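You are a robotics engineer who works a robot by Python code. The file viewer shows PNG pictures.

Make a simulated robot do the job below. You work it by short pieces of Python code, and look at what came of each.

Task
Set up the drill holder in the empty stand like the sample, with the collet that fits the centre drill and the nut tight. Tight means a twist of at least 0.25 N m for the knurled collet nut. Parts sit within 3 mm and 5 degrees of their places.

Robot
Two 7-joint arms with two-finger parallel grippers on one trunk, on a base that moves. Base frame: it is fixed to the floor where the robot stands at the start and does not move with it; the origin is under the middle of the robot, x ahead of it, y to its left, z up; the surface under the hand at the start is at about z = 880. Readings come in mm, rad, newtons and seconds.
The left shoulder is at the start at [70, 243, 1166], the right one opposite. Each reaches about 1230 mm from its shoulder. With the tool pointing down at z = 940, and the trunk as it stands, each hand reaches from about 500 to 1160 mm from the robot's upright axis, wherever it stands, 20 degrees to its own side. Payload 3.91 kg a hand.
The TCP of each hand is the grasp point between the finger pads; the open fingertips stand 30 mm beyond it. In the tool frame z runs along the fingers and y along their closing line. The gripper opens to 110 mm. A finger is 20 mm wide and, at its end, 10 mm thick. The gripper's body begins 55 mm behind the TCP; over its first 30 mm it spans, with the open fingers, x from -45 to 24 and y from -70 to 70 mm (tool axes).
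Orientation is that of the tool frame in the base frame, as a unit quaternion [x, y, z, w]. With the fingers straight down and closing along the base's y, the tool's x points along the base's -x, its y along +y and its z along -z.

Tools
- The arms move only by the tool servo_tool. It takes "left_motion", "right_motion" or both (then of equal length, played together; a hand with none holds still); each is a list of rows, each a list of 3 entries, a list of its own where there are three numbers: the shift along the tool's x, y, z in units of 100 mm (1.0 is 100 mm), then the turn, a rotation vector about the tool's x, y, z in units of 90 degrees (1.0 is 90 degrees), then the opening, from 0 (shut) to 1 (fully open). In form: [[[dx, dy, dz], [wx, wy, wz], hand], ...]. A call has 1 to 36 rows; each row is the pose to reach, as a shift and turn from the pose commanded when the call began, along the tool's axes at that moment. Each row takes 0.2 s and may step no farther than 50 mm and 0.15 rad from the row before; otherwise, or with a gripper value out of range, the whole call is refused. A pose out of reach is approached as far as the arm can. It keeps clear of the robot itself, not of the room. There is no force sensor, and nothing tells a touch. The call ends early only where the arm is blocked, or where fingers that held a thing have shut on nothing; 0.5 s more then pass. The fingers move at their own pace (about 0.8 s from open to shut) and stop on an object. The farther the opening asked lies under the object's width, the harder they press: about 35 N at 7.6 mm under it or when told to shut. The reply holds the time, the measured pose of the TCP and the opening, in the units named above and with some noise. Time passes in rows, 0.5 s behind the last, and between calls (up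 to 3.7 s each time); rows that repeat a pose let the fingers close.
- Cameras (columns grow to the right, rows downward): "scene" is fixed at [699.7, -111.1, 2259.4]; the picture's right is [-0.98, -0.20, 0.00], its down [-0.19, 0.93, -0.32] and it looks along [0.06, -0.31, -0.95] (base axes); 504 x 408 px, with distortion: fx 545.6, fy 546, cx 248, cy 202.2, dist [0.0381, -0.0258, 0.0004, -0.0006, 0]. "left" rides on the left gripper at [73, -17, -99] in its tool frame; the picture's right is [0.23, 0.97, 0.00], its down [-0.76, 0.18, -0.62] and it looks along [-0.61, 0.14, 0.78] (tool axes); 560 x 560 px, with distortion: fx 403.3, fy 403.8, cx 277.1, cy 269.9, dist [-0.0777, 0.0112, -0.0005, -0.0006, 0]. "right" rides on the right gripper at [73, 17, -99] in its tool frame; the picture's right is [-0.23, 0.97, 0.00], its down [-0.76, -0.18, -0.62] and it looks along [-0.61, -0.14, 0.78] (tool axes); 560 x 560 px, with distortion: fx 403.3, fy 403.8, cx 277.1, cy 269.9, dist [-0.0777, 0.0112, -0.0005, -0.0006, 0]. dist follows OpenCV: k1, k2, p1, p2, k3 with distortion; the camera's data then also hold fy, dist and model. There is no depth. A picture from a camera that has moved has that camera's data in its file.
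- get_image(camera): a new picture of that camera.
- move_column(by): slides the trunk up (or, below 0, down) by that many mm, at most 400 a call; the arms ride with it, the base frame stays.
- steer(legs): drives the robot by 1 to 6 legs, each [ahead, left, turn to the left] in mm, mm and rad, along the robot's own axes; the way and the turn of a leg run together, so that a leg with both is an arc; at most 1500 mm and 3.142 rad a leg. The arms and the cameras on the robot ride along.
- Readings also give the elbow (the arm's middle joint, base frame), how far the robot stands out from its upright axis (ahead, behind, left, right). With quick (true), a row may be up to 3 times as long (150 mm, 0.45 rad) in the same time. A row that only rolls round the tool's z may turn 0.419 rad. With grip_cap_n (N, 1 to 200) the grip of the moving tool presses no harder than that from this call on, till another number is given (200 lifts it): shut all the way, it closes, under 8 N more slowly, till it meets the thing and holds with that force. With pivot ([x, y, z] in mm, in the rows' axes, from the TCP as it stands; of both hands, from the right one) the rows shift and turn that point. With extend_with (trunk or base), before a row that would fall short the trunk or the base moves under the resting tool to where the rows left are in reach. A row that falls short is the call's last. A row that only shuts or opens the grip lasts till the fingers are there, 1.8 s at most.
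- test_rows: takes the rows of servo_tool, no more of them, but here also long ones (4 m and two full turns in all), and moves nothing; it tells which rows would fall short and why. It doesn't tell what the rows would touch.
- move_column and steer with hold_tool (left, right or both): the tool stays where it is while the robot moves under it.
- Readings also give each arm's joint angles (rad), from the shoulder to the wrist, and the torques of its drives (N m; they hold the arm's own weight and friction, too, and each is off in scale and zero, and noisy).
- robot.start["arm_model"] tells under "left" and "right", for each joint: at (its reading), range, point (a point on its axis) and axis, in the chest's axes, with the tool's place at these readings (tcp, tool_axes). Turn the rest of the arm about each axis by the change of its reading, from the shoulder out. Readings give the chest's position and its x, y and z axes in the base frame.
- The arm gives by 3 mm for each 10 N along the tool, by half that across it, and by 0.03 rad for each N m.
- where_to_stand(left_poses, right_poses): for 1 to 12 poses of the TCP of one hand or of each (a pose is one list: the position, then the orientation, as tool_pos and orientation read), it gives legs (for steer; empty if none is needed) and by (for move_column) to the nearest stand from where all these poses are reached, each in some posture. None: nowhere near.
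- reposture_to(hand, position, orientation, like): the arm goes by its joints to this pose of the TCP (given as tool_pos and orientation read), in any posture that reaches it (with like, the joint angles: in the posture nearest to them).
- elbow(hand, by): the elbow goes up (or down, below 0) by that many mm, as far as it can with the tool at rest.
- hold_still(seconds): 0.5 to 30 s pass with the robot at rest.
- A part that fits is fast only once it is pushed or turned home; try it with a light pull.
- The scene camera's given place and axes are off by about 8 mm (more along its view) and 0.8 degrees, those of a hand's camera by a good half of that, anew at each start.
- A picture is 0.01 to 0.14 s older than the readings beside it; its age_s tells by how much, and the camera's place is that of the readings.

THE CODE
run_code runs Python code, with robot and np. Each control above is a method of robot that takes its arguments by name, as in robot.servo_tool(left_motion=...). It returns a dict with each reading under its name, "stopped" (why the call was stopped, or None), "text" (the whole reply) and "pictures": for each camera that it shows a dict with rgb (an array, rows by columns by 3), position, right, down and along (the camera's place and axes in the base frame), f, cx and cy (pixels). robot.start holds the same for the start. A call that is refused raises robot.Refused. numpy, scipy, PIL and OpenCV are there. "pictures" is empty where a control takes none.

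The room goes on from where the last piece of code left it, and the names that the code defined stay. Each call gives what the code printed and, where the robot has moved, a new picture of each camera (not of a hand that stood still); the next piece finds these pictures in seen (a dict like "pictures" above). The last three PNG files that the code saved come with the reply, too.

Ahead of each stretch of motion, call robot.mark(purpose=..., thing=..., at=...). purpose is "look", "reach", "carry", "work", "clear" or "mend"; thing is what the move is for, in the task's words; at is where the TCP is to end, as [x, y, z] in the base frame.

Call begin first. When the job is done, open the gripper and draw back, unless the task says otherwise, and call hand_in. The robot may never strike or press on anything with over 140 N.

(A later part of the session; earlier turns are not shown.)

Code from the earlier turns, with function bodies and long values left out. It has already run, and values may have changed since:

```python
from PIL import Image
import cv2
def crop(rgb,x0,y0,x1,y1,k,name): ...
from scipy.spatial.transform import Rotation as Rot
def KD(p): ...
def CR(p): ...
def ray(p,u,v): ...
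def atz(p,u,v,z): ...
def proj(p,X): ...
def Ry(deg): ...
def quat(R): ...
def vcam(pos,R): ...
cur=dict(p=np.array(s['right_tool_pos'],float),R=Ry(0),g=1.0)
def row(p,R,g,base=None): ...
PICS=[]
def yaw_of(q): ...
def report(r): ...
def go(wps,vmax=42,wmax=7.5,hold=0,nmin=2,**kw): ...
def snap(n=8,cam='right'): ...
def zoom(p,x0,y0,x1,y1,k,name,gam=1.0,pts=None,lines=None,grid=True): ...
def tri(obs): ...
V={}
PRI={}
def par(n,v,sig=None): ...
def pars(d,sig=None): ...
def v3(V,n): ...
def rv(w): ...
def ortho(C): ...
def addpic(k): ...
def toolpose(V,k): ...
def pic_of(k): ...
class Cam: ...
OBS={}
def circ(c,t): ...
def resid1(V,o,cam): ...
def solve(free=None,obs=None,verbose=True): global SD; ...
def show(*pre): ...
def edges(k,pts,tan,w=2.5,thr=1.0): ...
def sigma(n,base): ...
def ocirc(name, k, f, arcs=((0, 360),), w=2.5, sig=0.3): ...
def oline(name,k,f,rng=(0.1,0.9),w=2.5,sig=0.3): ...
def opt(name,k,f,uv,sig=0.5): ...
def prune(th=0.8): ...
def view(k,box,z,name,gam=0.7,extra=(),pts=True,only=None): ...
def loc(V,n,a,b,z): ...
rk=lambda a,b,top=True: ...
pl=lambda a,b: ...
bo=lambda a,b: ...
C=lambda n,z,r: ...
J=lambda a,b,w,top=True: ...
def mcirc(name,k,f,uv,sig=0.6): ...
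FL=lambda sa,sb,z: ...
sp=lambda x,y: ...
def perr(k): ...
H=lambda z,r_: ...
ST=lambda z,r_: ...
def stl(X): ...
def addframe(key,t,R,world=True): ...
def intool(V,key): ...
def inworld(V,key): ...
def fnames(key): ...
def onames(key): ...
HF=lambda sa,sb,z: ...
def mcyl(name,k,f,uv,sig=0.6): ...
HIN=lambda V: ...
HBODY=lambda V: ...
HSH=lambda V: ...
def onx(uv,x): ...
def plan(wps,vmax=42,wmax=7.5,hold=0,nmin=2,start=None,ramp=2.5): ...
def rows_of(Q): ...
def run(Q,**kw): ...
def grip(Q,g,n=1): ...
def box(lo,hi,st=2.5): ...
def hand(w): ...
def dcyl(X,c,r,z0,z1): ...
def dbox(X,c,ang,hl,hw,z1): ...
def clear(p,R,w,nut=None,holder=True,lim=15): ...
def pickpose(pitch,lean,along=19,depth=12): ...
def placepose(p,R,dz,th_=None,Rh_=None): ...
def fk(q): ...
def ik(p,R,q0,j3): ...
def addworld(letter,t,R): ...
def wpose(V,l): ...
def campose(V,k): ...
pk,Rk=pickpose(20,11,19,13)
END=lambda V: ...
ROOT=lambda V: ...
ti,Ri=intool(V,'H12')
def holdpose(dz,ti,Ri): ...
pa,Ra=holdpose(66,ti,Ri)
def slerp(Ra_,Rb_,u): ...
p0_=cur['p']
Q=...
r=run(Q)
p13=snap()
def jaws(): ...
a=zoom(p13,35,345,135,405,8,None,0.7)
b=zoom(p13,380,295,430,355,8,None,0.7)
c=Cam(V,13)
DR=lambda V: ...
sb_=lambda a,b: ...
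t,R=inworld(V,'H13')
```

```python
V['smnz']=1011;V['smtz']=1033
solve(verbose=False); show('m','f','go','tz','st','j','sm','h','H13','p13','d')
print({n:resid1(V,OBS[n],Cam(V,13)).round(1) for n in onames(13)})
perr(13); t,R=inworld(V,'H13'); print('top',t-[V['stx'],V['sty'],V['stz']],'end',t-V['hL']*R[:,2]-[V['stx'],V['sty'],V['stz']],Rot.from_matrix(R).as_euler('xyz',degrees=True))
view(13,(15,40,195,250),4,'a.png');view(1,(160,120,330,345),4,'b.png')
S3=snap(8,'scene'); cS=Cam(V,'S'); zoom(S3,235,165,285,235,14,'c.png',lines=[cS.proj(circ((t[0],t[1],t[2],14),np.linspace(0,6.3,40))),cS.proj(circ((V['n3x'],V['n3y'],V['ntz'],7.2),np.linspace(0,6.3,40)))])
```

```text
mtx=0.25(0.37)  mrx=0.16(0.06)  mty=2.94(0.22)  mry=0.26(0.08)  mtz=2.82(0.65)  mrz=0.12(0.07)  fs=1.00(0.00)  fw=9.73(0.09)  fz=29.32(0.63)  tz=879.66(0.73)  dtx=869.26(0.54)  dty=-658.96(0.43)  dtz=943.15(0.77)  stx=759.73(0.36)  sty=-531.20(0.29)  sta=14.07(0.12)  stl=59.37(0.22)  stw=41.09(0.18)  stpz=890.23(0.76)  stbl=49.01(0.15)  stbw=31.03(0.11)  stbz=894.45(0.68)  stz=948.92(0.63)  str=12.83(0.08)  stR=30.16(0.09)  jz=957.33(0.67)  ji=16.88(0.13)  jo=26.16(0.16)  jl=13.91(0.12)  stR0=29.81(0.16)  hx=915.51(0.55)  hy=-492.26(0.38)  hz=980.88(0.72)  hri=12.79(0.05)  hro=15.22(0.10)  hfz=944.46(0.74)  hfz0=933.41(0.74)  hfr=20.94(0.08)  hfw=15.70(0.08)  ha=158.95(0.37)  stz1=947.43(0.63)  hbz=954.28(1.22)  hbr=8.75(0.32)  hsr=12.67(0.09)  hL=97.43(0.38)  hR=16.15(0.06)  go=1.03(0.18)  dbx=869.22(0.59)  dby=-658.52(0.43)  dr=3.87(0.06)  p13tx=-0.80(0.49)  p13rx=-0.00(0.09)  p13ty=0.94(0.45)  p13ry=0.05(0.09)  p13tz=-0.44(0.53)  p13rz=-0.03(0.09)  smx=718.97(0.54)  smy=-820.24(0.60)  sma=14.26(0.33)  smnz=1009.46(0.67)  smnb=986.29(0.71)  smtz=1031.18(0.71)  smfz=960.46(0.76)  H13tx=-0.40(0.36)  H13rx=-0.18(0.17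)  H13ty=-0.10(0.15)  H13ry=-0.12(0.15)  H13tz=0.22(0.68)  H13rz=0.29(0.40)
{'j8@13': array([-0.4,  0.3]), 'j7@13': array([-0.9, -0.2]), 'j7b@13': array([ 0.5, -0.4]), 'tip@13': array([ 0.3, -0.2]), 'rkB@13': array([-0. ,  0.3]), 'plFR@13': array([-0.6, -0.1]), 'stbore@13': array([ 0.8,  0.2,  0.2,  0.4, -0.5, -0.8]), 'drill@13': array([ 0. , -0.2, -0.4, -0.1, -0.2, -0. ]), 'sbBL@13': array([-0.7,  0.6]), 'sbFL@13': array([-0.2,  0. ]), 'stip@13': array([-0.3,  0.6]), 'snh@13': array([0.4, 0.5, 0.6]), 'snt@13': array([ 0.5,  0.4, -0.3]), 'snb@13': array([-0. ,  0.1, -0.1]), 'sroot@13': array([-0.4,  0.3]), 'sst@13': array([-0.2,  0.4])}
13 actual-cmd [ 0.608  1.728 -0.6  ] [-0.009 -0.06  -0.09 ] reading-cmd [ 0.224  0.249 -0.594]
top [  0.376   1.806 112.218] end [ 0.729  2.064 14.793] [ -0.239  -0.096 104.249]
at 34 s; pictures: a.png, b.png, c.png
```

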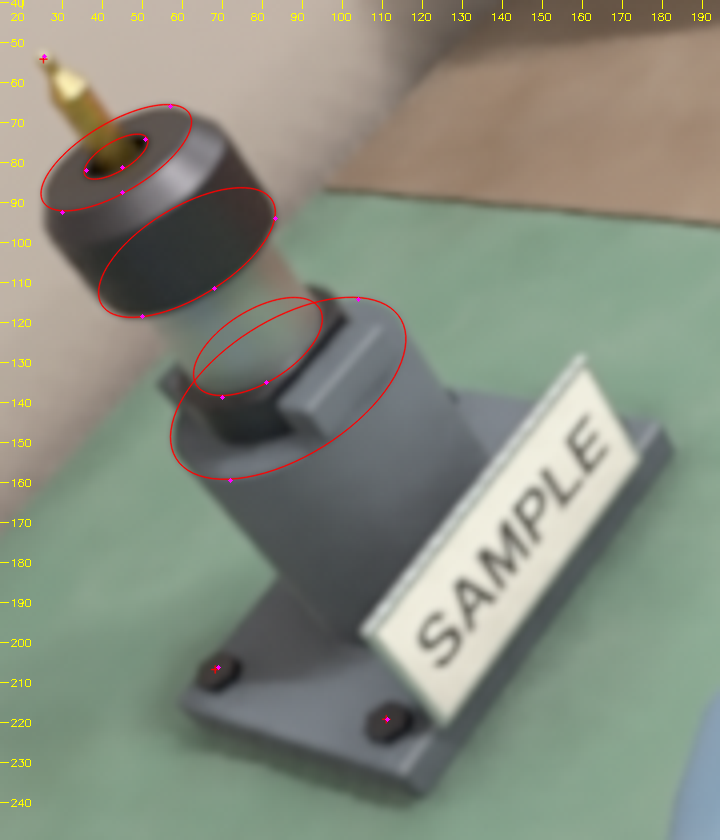

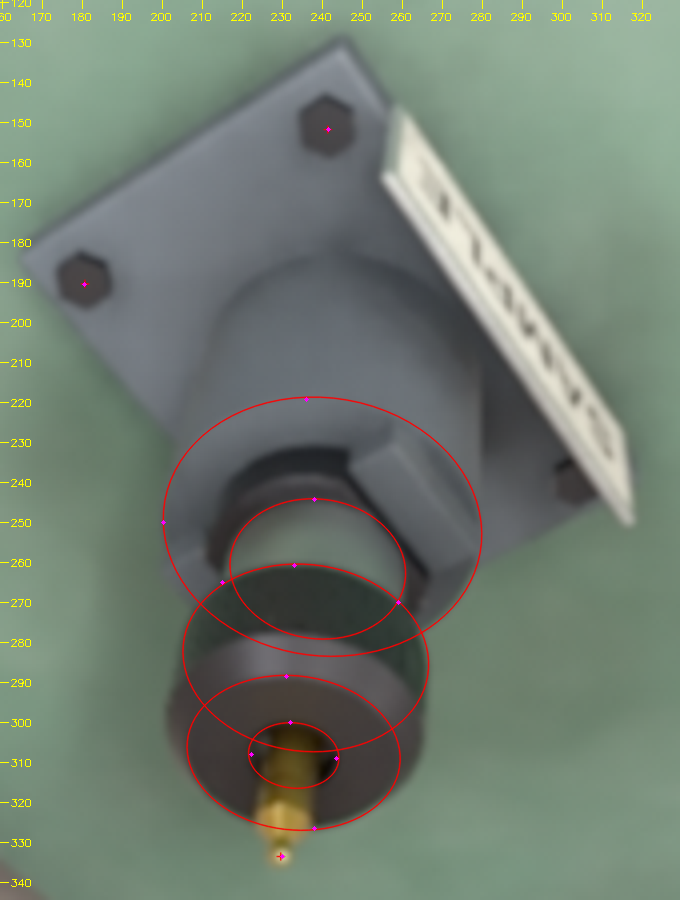

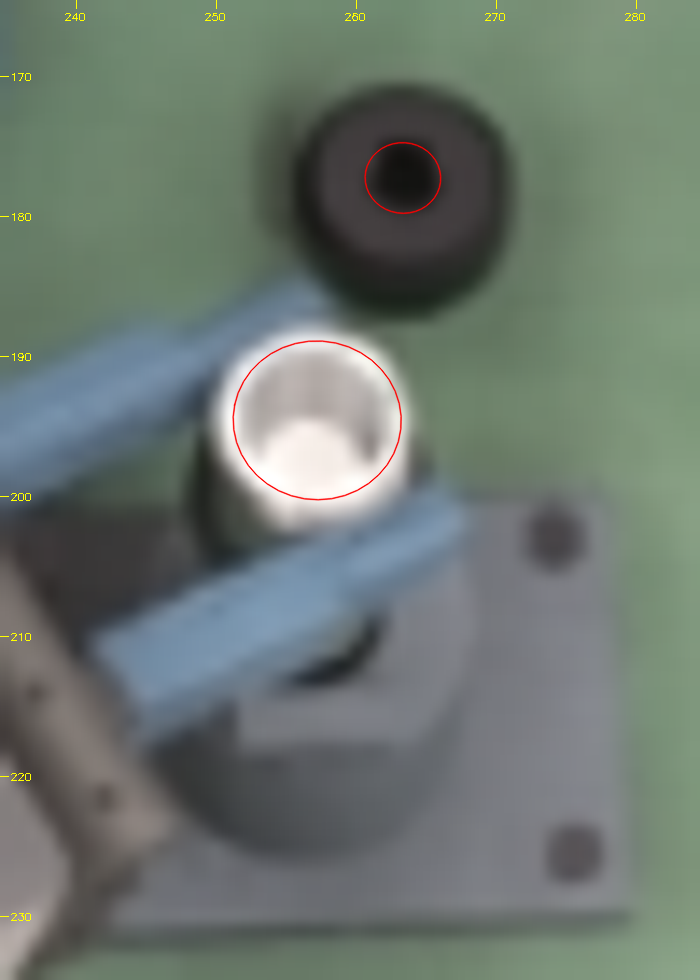

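```python
robot.mark(purpose='carry',thing='drill holder',at=[770,-522,985])
r=go([(cur['p']+[-0.8,-1.9,-12.5],Ra,0)],vmax=6,hold=1)
p14=snap(); addpic(14); perr(14)
def track(k0,k1,uv,h=7):
    # follow a patch from one picture to the next
    a=cv2.cvtColor(np.clip(PICS[k0]['rgb'],0,255).astype(np.uint8),cv2.COLOR_RGB2GRAY);b=cv2.cvtColor(np.clip(PICS[k1]['rgb'],0,255).astype(np.uint8),cv2.COLOR_RGB2GRAY)
    return a,b
def carry_pts(k0,k1,names,h=7):
    a=PICS[k0]['rgb'].astype(np.float32);b=PICS[k1]['rgb'].astype(np.float32)
    for n in names:
        o=OBS[f'{n}@{k0}']; g=Cam(V,k1).proj(np.array(o[2](V),float))[0]
        T=cv2.getRectSubPix(a,(2*h+1,2*h+1),tuple(map(float,o[3]))); B=cv2.getRectSubPix(b,(2*h+15,2*h+15),tuple(map(float,g)))
        m=cv2.matchTemplate(B,T,cv2.TM_CCOEFF_NORMED); m2=cv2.resize(m,None,fx=9,fy=9,interpolation=cv2.INTER_CUBIC); j,i=np.unravel_index(m.argmax(),m.shape)
        if not(0<i<14 and 0<j<14): continue
        sub=lambda l,c,r_:(l-r_)/(2*(l-2*c+r_))
        uv=g+[i-7+sub(*m[j,i-1:i+2]),j-7+sub(*m[j-1:j+2,i])]
        print(n,(uv-g).round(1),round(float(m.max()),3))
        if m.max()>0.93: opt(n,k1,o[2],uv,o[4])
carry_pts(13,14,['j8','j7','tip','rkB','plFR','sbBL','sbFL','stip'],5)
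solve(fnames('p14'),onames(14)); perr(14)
addframe('H14',*intool(V,'H13'),world=False)
t,R=inworld(V,'H14'); print('end',t-V['hL']*R[:,2]-[V['stx'],V['sty'],V['stz']])
view(14,(230,290,345,378),9,'a.png',0.5,extra=[ST(V['stz1'],V['str']),ST(V['stz'],V['stR'])])
```

```text
t 35.1 stopped None pos [771.6, -523.0, 1037.6] cmd [ 770.176 -521.949 1037.694] rpy [ 0.769 70.253 44.326] w 32.1
  q [1.073, -0.34, 0.857, 1.429, 0.909, 1.719, 1.204] tau [58.53, -2.0, -18.64, 10.18, -1.5, -0.5, -0.48]
pic 14 [ 808.9 -463.3 1139.6] [0. 0. 0.]
14 actual-cmd [ 0.512 -0.506 -0.366] [ 0.137 -0.048 -0.14 ] reading-cmd [ 1.424 -1.051 -0.094]
j8 [-1.  -1.8] 0.997
j7 [-0.6 -1.2] 0.967
tip [-0.9 -1. ] 0.989
rkB [-0.3 -1. ] 0.995
plFR [-0.3 -1.2] 0.97
sbBL [ 1.  -0.9] 0.991
sbFL [ 0.1 -0.3] 0.993
stip [ 0.3 -0.2] 0.959
cost 3.1164593415192674
{'j8@14': 0.42, 'j7@14': 0.13, 'tip@14': 0.34, 'rkB@14': 0.07, 'plFR@14': 0.27, 'sbBL@14': 0.68, 'sbFL@14': 0.21, 'stip@14': 0.28}
14 actual-cmd [ 0.75  0.14 -0.79] [ 0.072 -0.029 -0.087] reading-cmd [ 1.424 -1.051 -0.094]
end [ 0.026 -1.303  2.094]
at 35 s; pictures: scene, right, a.png
```

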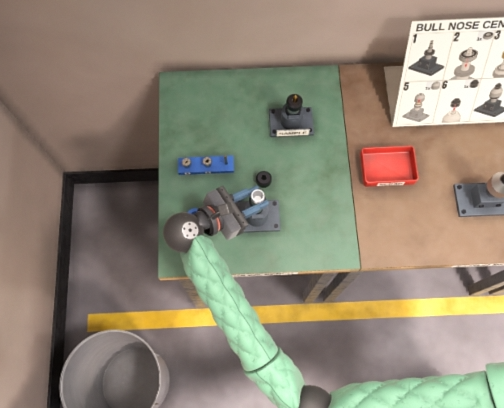

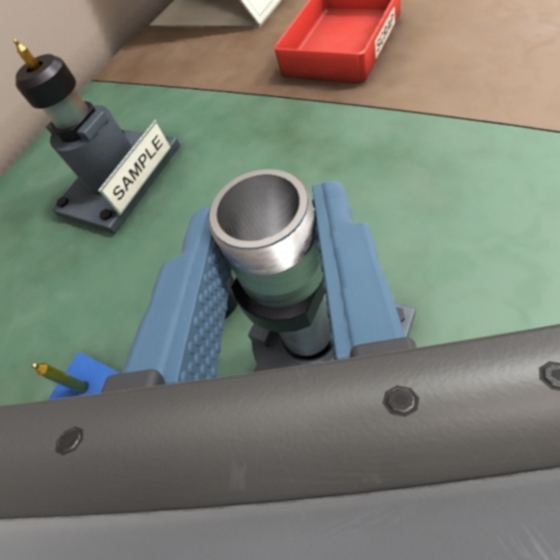

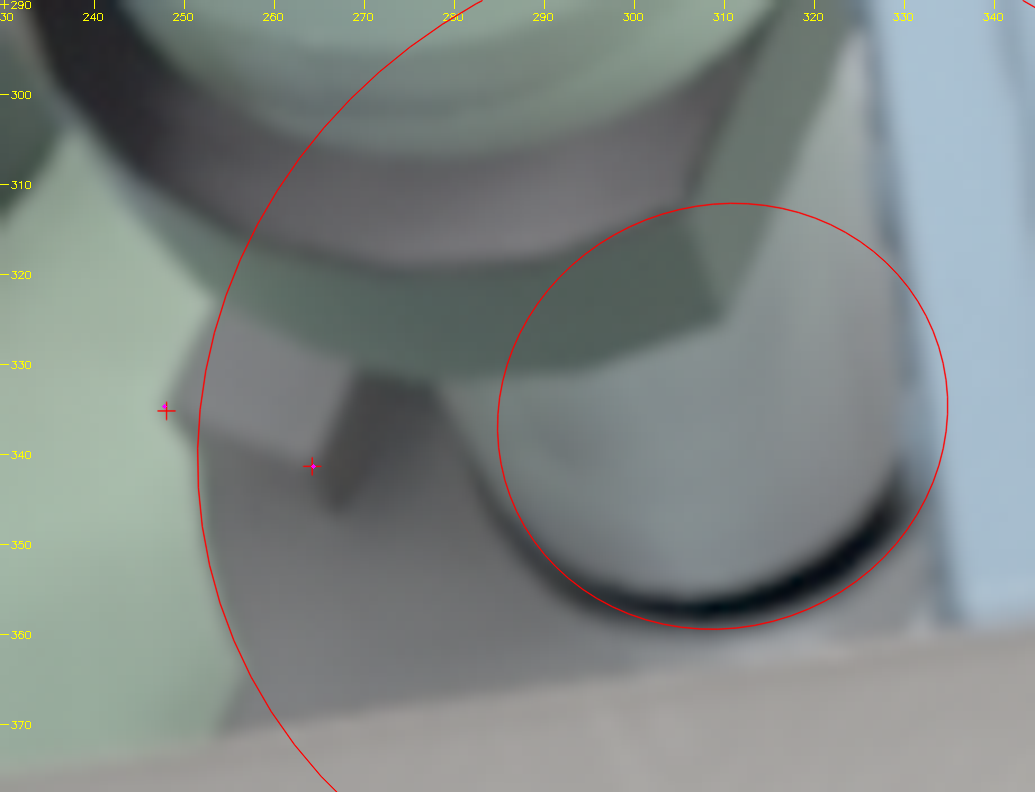

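```python
robot.mark(purpose='carry',thing='drill holder',at=[770,-521,985])
r=go([(cur['p']+[0,0.9,-2],Ra,0),(cur['p']+[0,0.9,-11],Ra,0)],vmax=3)
p15=snap(); addpic(15); perr(15)
carry_pts(14,15,['j8','j7','tip','rkB','plFR','sbBL','sbFL','stip'],5)
solve(fnames('p15'),onames(15),False); perr(15)
def fitheld(k,prev):
    key=f'H{k}'; addframe(key,*intool(V,prev),world=False)
    for a in 'xyz': PRI[key+'t'+a]=(0,1.); PRI[key+'r'+a]=(0,1.)
    ocirc('in',key,HIN,w=3);ocirc('root',key,ROOT,[(-60,30)],w=2.5)
    solve(fnames(key),onames(key)); show(key)
    t,R=inworld(V,key); print('top',t-[V['stx'],V['sty'],0],'end',t-V['hL']*R[:,2]-[V['stx'],V['sty'],V['stz']],Rot.from_matrix(R).as_euler('xyz',degrees=True))
fitheld(15,'H14')
view(15,(190,150,420,390),4,'a.png',0.6,extra=[ST(V['stz1'],V['str']),ST(V['stz'],V['stR'])])
```

```text
t 36.9 stopped None pos [770.7, -520.7, 1028.1] cmd [ 770.176 -521.049 1026.694] rpy [ 0.693 70.436 44.326] w 32.1
  q [1.059, -0.344, 0.857, 1.428, 0.915, 1.717, 1.215] tau [57.3, -2.61, -18.96, 10.99, -1.81, -0.12, -0.69]
pic 15 [ 809.7 -460.5 1129. ] [0. 0. 0.]
15 actual-cmd [1.217 0.824 0.401] [-0.15   0.056 -0.052] reading-cmd [0.524 0.349 1.406]
j8 [-1.3  0.3] 0.992
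j7 [-1.   1.4] 0.985
tip [-2.4  0.7] 0.955
rkB [-1.6  0.4] 0.99
plFR [-0.2  0.6] 0.982
sbBL [ 0.3 -0.7] 0.989
sbFL [-0.8  0.1] 0.993
stip [-1.  -0.4] 0.96
15 actual-cmd [ 0.466  0.642 -0.334] [-0.144  0.122  0.01 ] reading-cmd [0.524 0.349 1.406]
cost 1.1075424647092262
{'in@H15': 0.11, 'root@H15': 0.18}
H15tx=0.08(0.17)  H15rx=0.27(0.22)  H15ty=0.01(0.09)  H15ry=0.19(0.26)  H15tz=-0.23(0.28)  H15rz=-0.00(1.00)
top [  -0.377   -0.132 1038.119] end [-0.705 -0.526 -8.223] [  0.244   0.177 104.349]
at 37 s; pictures: scene, right, a.png
```

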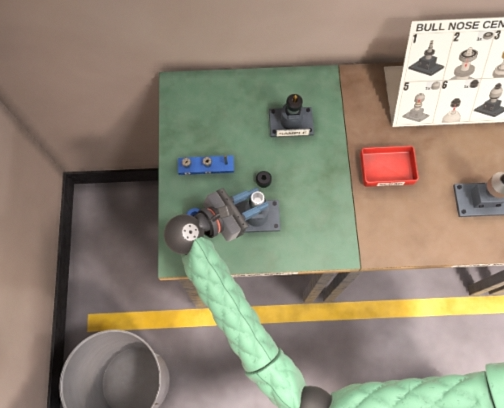

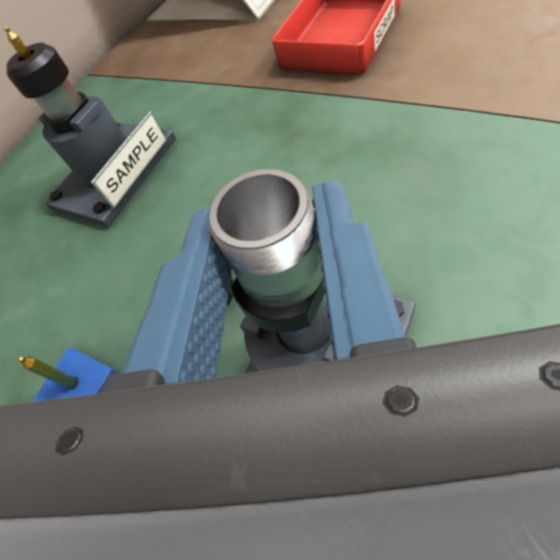

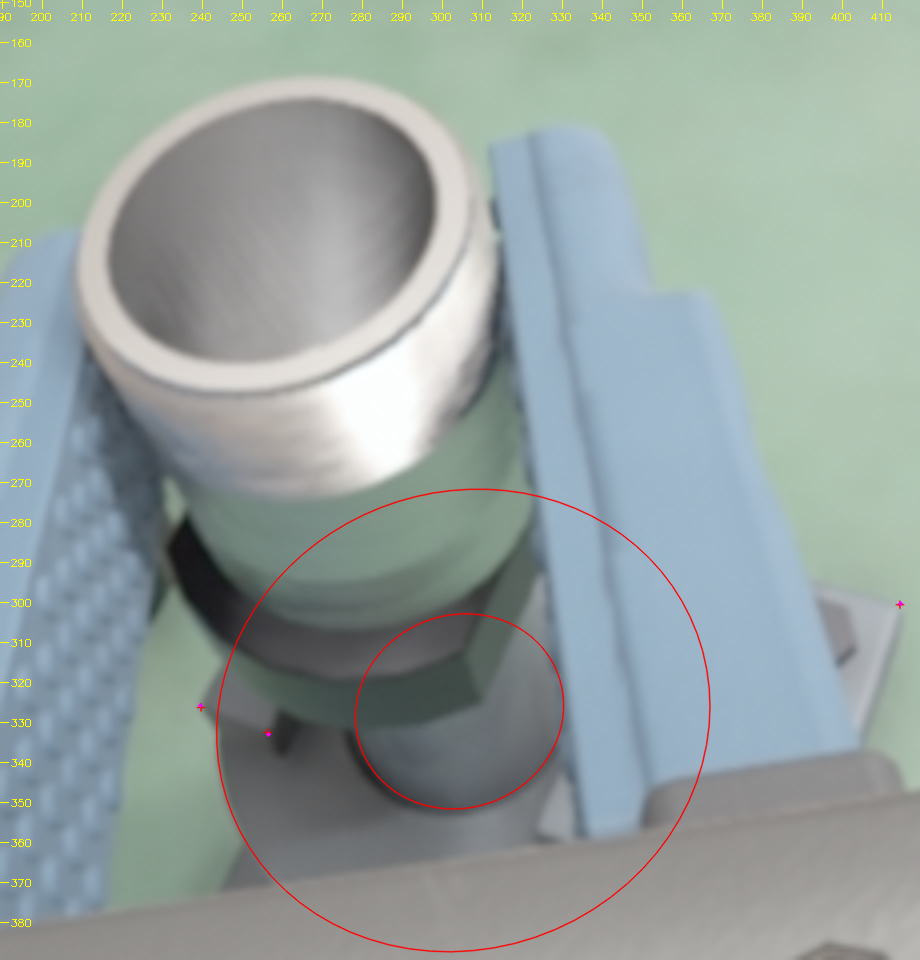

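```python
robot.mark(purpose='carry',thing='drill holder',at=[770,-521,984])
r=go([(cur['p']+[0.2,0.1,-43],Ra,0)],vmax=7,ramp=3)
p16=snap(); addpic(16); perr(16)
carry_pts(15,16,['rkB','plFR','sbBL','sbFL'],5)
ocirc('sttop',16,C('st','stz','stR'),[(-80,-20)],w=3)
solve(fnames('p16'),onames(16),False); perr(16)
fitheld(16,'H15'); print(r['right_elbow'])
view(16,(170,150,420,390),4,'a.png',0.6,extra=[ST(V['stz'],V['stR'])]+jaws())
S4=snap(8,'scene'); zoom(S4,235,165,285,235,14,'c.png')
```

```text
t 39.0 stopped None pos [770.0, -520.4, 986.4] cmd [ 770.376 -520.949  983.694] rpy [ 0.693 70.609 44.25 ] w 32.1
  q [1.021, -0.344, 0.871, 1.41, 0.944, 1.717, 1.267] tau [53.67, -2.09, -15.41, 8.44, -0.36, -0.14, -0.39]
pic 16 [ 809.8 -461.6 1087.7] [0. 0. 0.]
16 actual-cmd [ 1.299 -0.471  2.088] [-0.197 -0.036 -0.035] reading-cmd [-0.376  0.549  2.706]
rkB [-3.3 -0. ] 0.994
plFR [-2.4 -0.1] 0.959
sbBL [-0.5 -0.4] 0.983
sbFL [-1.2 -0.3] 0.981
16 actual-cmd [ 0.594 -0.433  1.704] [-0.066  0.074 -0.01 ] reading-cmd [-0.376  0.549  2.706]
cost 1.6658033482269077
{'in@H16': 0.1, 'root@H16': 0.25}
H16tx=0.04(0.17)  H16rx=-0.01(0.22)  H16ty=0.01(0.09)  H16ry=-0.01(0.26)  H16tz=-0.03(0.28)  H16rz=0.00(1.00)
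top [ -0.059  -1.107 997.179] end [ -0.301  -1.343 -49.164] [  0.172   0.099 104.328]
[525.1, -88.8, 916.4]
at 39 s; pictures: scene, right, a.png, c.png
```

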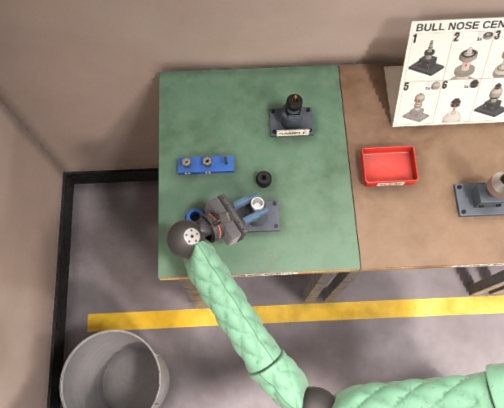

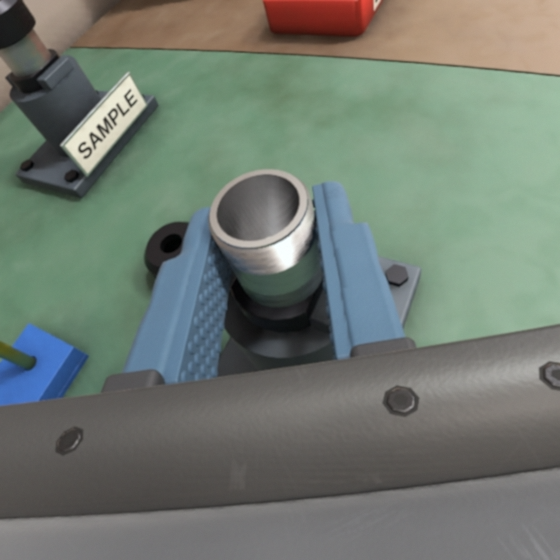

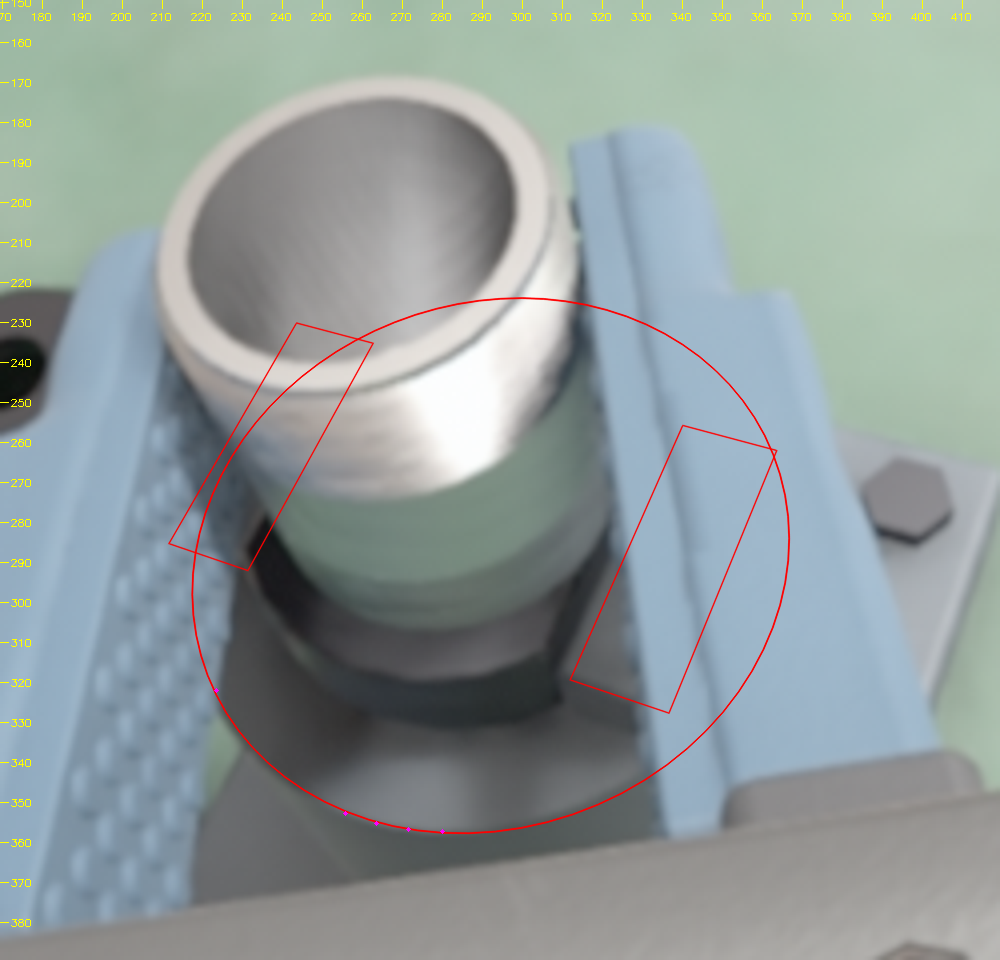

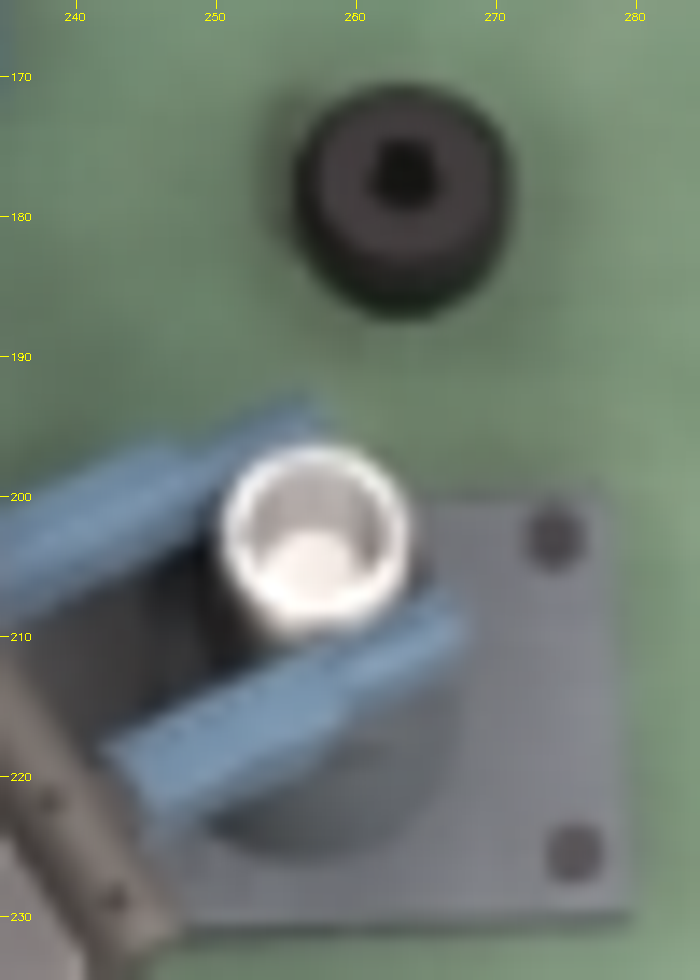

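```python
th=np.array([V['stx'],V['sty'],997.]); Rh=rv([0,0,104]); nutxy=np.array([V['n3x'],V['n3y']])
p0_=cur['p'].copy(); R44=Ry(44)
robot.mark(purpose='clear',thing='drill holder',at=[815,-520,1060])
Q=[(p0_+[0,0,1],Ra,50),(p0_+[0,0,1.5],Ra,50),(p0_+[0,0,2],Ra,50)]
Q+=plan([(p0_-22*Ra[:,2]+[0,0,14],Ra,50),(p0_+[27,16,55],slerp(Ra,R44,0.3),50),([815,-520,1060],R44,50)],vmax=30,wmax=7,start=Q[-1],hold=1)
for p_,R_,g_ in Q: print(p_,clear(p_,R_,g_,lim=12))
print(robot.test_rows(right_motion=rows_of(Q))['text'])
r=run(Q); print(r['right_elbow'])
p17=snap(); addpic(17); perr(17)
view(17,(0,0,560,420),2,'a.png',0.7,extra=[ST(V['stz'],V['stR']),ST(997,V['hri'])]+jaws())
```

```text
[ 770.376 -520.949  984.694] {'fingers-col': 10.1, 'fingers-hbody': 8.9, 'fingers-hfl': 7.8}
[ 770.376 -520.949  985.194] {'fingers-col': 10.6, 'fingers-hbody': 8.9, 'fingers-hfl': 8.1}
[ 770.376 -520.949  985.694] {'fingers-col': 11.1, 'fingers-hbody': 8.9, 'fingers-hfl': 8.5}
[ 776.645 -514.457  993.151] {'fingers-hbody': 8.5}
[ 787.95  -506.179 1011.073] {'fingers-hbody': 9.9}
[ 792.702 -505.336 1025.16 ] {}
[ 795.009 -505.044 1032.94 ] {}
[ 797.41  -504.949 1038.75 ] {}
[ 800.456 -505.274 1043.593] {}
[ 803.379 -506.217 1048.002] {}
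[ 806.137 -507.749 1051.875] {}
[ 808.691 -509.844 1055.11 ] {}
[ 810.997 -512.472 1057.607] {}
[ 813.016 -515.608 1059.264] {}
[ 814.396 -518.462 1059.916] {}
[ 815. -520. 1060.] {}
[ 815. -520. 1060.] {}
every row is in reach
t 43.4 stopped None pos [814.0, -520.3, 1060.2] cmd [ 815. -520. 1060.] rpy [-0.02   0.255 44.05 ] w 49.6
  q [1.454, -0.349, 1.23, 1.573, 1.691, 1.864, 1.187] tau [55.14, -0.89, -21.09, 3.36, -0.06, 0.1, -0.59]
[590.3, -88.7, 1115.8]
pic 17 [ 751.2 -556.8 1159.8] [0. 0. 0.]
17 actual-cmd [0.041 1.256 0.326] [-0.26   0.269  0.022] reading-cmd [-1.  -0.3  0.2]
at 43 s; pictures: scene, right, a.png
```

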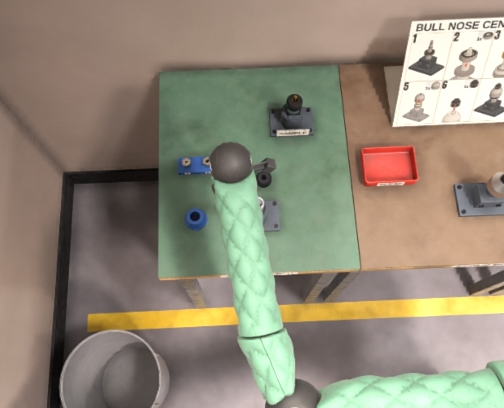

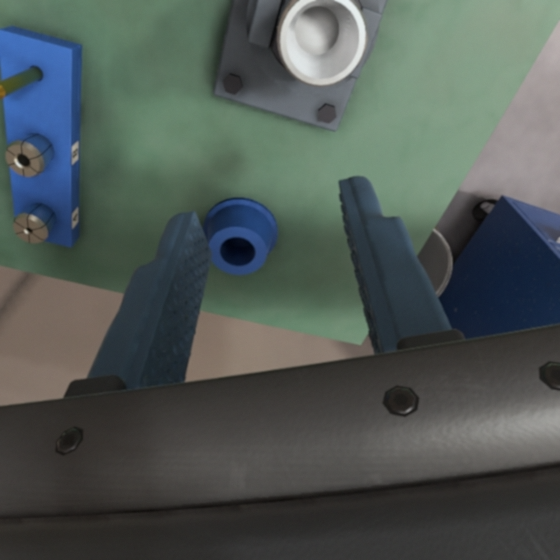

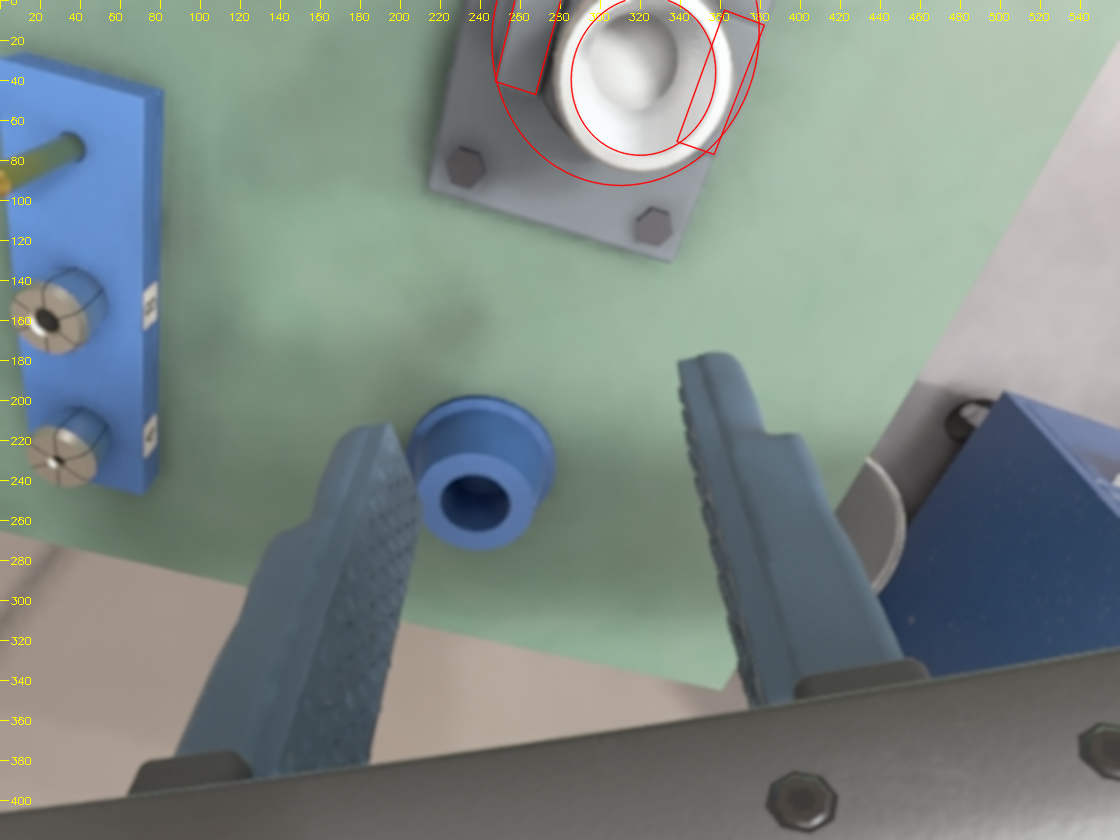

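```python
robot.mark(purpose='reach',thing='collet (8 mm)',at=[920,-647,934])
Q=plan([([900,-622,995],44,46),([920.3,-647.5,958],44,44)],vmax=35,hold=1)
for p_,R_,g_ in Q:
    c=clear(p_,R_,g_,lim=20)
    if c: print(p_,c)
r=run(Q); print(r['right_elbow'])
p18=snap(); addpic(18); perr(18)
zoom(p18,170,10,390,330,4,'a.png',0.8)
zoom(p17,0,15,100,255,5,'b.png',0.8)
```

```text
t 46.3 stopped None pos [921.4, -647.3, 960.0] cmd [ 920.3 -647.5  958. ] rpy [-0.043 -0.106 44.05 ] w 43.7
  q [1.438, -0.052, 1.337, 1.082, 1.81, 1.7, 1.375] tau [60.57, 1.16, -19.04, 4.04, -0.06, 0.02, -0.49]
[607.3, -249.8, 1102.5]
pic 18 [ 855.8 -687.3 1057.9] [0. 0. 0.]
18 actual-cmd [ 0.08  -1.123  1.145] [ 0.071 -0.176  0.066] reading-cmd [1.1 0.2 2. ]
at 46 s; pictures: scene, right, a.png, b.png
```

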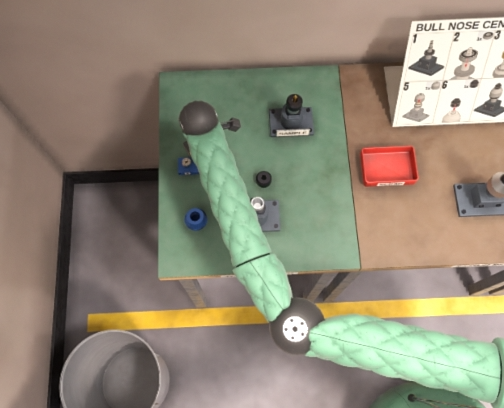

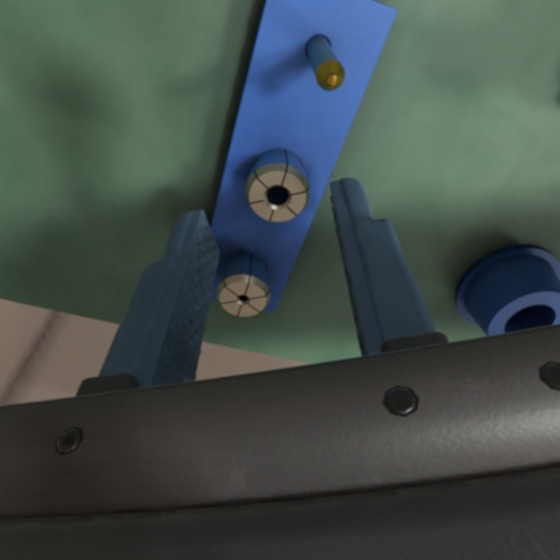

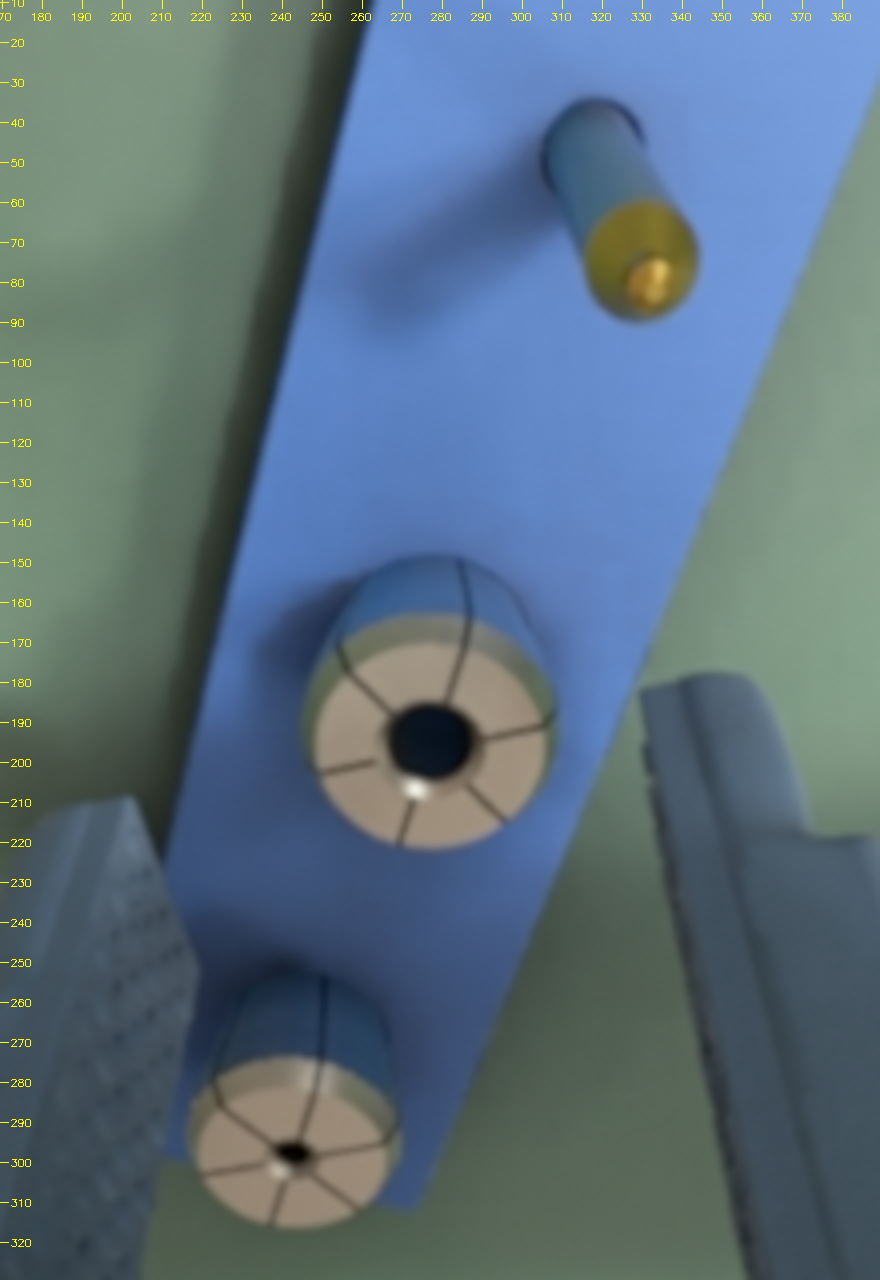

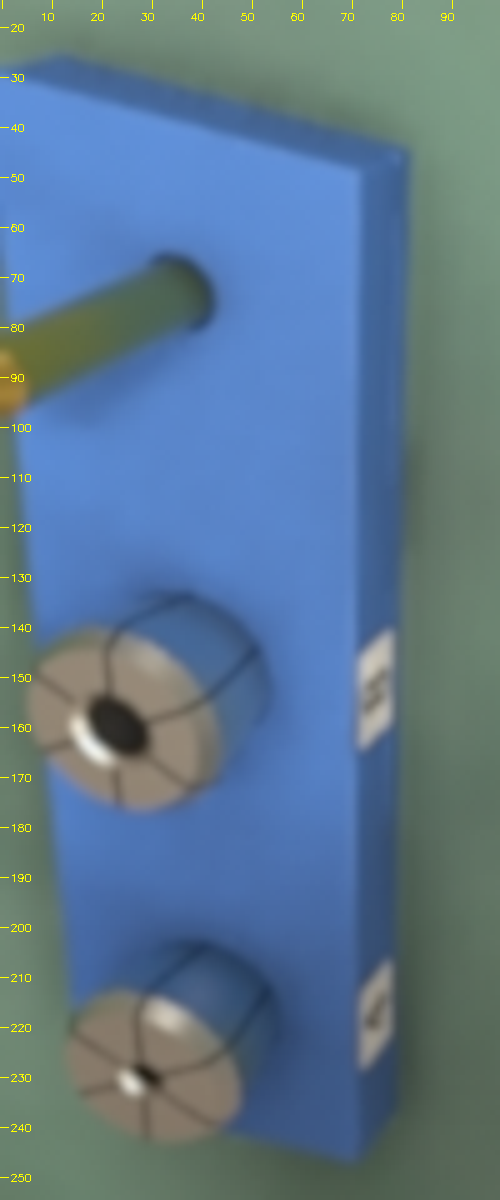

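```python
for n in ('c6top@7','c6top@2','c3top@7','c3top@3','c6in@7','c3in@7'): OBS.pop(n)
for k in (14,15,16):
    for n in onames(k)+onames(f'H{k}'): OBS.pop(n)
    for n in fnames(f'p{k}')+fnames(f'H{k}'): V.pop(n,None)
opt('rkA',17,rk(-1,1),(71.5,48.7));opt('rkAb',17,rk(-1,1,0),(81.7,44));opt('rkBb',17,rk(-1,-1,0),(12.3,25.3));opt('rkC',17,rk(1,1),(71,247.3),0.7)
opt('boBL',17,bo(1,-1),(232.6,84),0.8);opt('boFL',17,bo(1,1),(327,113.7),0.8)
opt('tip',18,lambda V:v3(V,'dt'),(332,81.5),0.8);opt('rkC',18,rk(1,1),(273.8,312.8),0.7);opt('rkA',18,rk(-1,1),(396.5,10),1.5)
mcyl('drill',18,DR,[(308.5,56),(314,71),(331,47.5),(338.5,61)])
pars(dict(c6z=915,c6R=11.5,c6z2=912,c6R2=13,c6r=4.2,c6z3=913.5,c6r0=10.5,hsx=V['stx'],hsy=V['sty'],hsz=997)); par('hsz',997,0.8)
mcirc('c6top',18,C('c6','c6z','c6R'),[(248,196),(277,170),(306,196),(277,222)]);mcirc('c3top',18,C('c3','c6z','c6R'),[(218.5,298),(243,281),(267,300),(243,316.7)])
mcirc('c6top',17,C('c6','c6z','c6R'),[(5,156),(12,170),(24,176.5)]);mcirc('c6top',7,C('c6','c6z','c6R'),[(44,208),(50,218.5),(62,224)]);mcirc('c6top',2,C('c6','c6z','c6R'),[(209,365.3),(200,362)])
mcirc('c6mid',18,C('c6','c6z2','c6R2'),[(277,162.7),(245,190),(309.3,190)]);mcirc('c3mid',18,C('c3','c6z2','c6R2'),[(243,273.3),(216,293),(270,295)])
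mcirc('c6mid',17,C('c6','c6z2','c6R2'),[(19,139.7),(43.5,163),(35,147)]);mcirc('c6mid',7,C('c6','c6z2','c6R2'),[(58,193),(79.5,211),(72,199)]);mcirc('c6mid',2,C('c6','c6z2','c6R2'),[(209,344.7),(195.5,354),(222.8,354)])
mcirc('c3mid',3,C('c3','c6z2','c6R2'),[(167,285),(184,298)]);mcirc('c3top',3,C('c3','c6z','c6R'),[(167,311.3)])
mcirc('c6in',18,C('c6','c6z3','c6r'),[(266.5,194.5),(277,185),(288.2,194.5),(277,204)])
mcirc('c6bot',18,C('c6','rkz','c6r0'),[(278,147.5),(262,154),(294,153.5)])
ocirc('hsin',17,C('hs','hsz','hri'),[(100,260)],w=2.5)
del V['c3r']
solve(verbose=False); show('m','f','tz','st','c6','c3','hs','d','rk'); off=perr(18); perr(17)
t,R=toolpose(V,18); print(v3(V,'c6')-t)
view(18,(200,20,360,330),4,'a.png')
```

```text
mtx=0.13(0.36)  mrx=0.16(0.06)  mty=2.95(0.22)  mry=0.27(0.08)  mtz=2.92(0.62)  mrz=0.14(0.07)  fs=1.00(0.00)  fw=9.72(0.09)  fz=29.33(0.62)  rkx=922.78(0.53)  rky=-645.25(0.34)  rka=14.00(0.11)  rkl=75.28(0.22)  rkw=21.92(0.09)  rkz=894.69(0.67)  tz=879.46(0.68)  dtx=869.18(0.44)  dty=-659.01(0.33)  dtz=943.28(0.67)  stx=759.80(0.33)  sty=-531.22(0.27)  sta=14.04(0.12)  stl=59.41(0.22)  stw=41.11(0.18)  stpz=890.09(0.72)  stbl=49.04(0.14)  stbw=31.04(0.11)  stbz=894.33(0.65)  stz=948.85(0.60)  str=12.83(0.08)  stR=30.17(0.09)  stR0=29.82(0.16)  stz1=947.36(0.60)  c6x=918.11(0.53)  c6y=-646.65(0.34)  c6z=916.65(0.73)  c6r=4.16(0.12)  c6R=11.17(0.11)  c3x=971.89(0.72)  c3y=-633.28(0.39)  hsr=12.68(0.09)  dbx=869.23(0.45)  dby=-658.64(0.34)  dr=3.88(0.05)  c6z2=913.07(0.75)  c6R2=12.58(0.12)  c6z3=914.56(0.83)  c6r0=10.87(0.26)  hsx=759.39(0.43)  hsy=-531.14(0.46)  hsz=997.16(0.74)
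18 actual-cmd [ 0.499 -0.15   0.88 ] [ 0.08  -0.134  0.035] reading-cmd [1.1 0.2 2. ]
17 actual-cmd [-0.329  0.922 -0.089] [-0.328  0.331  0.045] reading-cmd [-1.  -0.3  0.2]
[ -2.693   1.005 -42.231]
at 46 s; pictures: a.png
```

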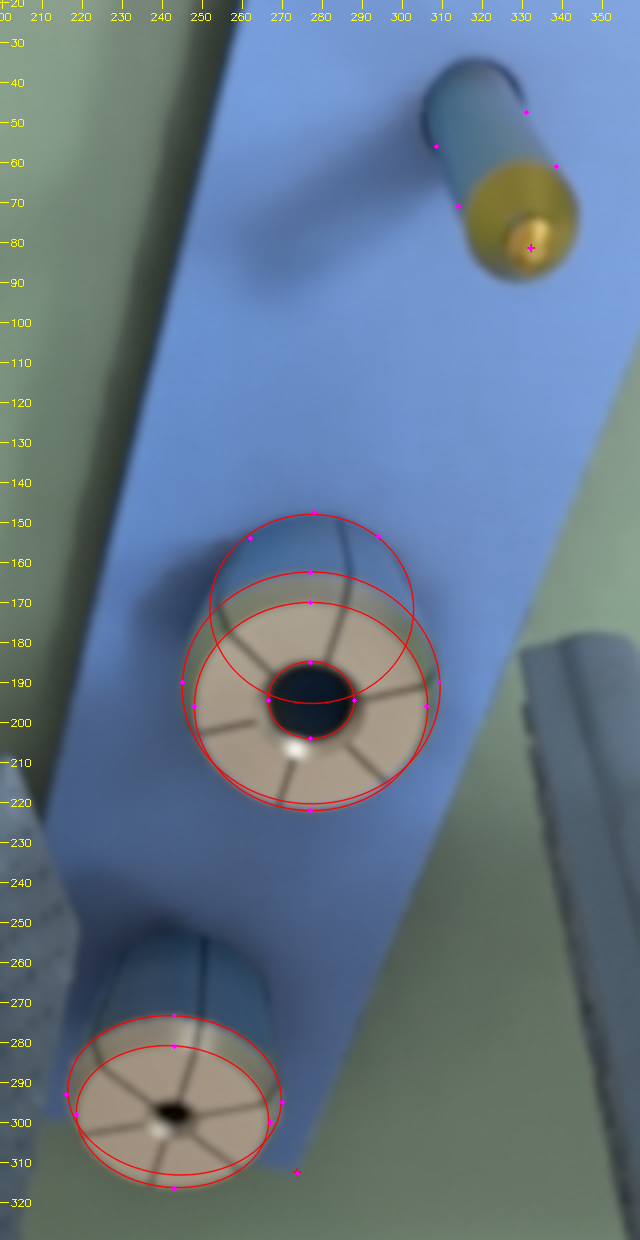

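```python
pc=np.array([cur['p'][0]-2.6,cur['p'][1]+0.9,938.2])
robot.mark(purpose='reach',thing='collet (8 mm)',at=[918,-647,939])
r=run(grip(plan([(pc,44,38)],vmax=12),0,3))
p19=snap(); addpic(19); perr(19)
robot.mark(purpose='carry',thing='collet (8 mm)',at=[760,-531,1028])
r=go([(pc+[0,0,24],44,0)],vmax=10)
p20=snap(); addpic(20); perr(20)
a=view(19,(190,130,350,310),4,None,0.7,extra=[C('c6','c6z','c6R')(V)]);b=zoom(p20,190,130,350,310,4,None,0.7); Image.fromarray(np.hstack([a,b])).save('a.png')
```

```text
t 48.2 stopped None pos [917.8, -647.3, 939.2] cmd [ 917.7 -646.6  938.2] rpy [ 0.212 -0.086 44.05 ] w 23.9
  q [1.419, -0.054, 1.349, 1.087, 1.817, 1.684, 1.374] tau [60.6, 2.02, -18.85, 4.47, 0.14, -0.09, -0.48]
pic 19 [ 852.9 -685.2 1037.5] [0. 0. 0.]
19 actual-cmd [-0.512  0.246  0.421] [ 0.247  0.041 -0.055] reading-cmd [ 0.1 -0.7  1. ]
t 49.7 stopped None pos [917.8, -646.7, 963.1] cmd [ 917.7 -646.6  962.2] rpy [ 0.063 -0.149 44.05 ] w 23.9
  q [1.442, -0.056, 1.339, 1.091, 1.801, 1.705, 1.368] tau [61.02, 1.87, -18.95, 3.58, 0.0, -0.02, -0.53]
pic 20 [ 854.2 -686.1 1060.7] [0. 0. 0.]
20 actual-cmd [ 0.697 -0.831 -0.508] [ 0.125  0.082 -0.025] reading-cmd [ 0.1 -0.1  0.9]
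at 50 s; pictures: scene, right, a.png
```

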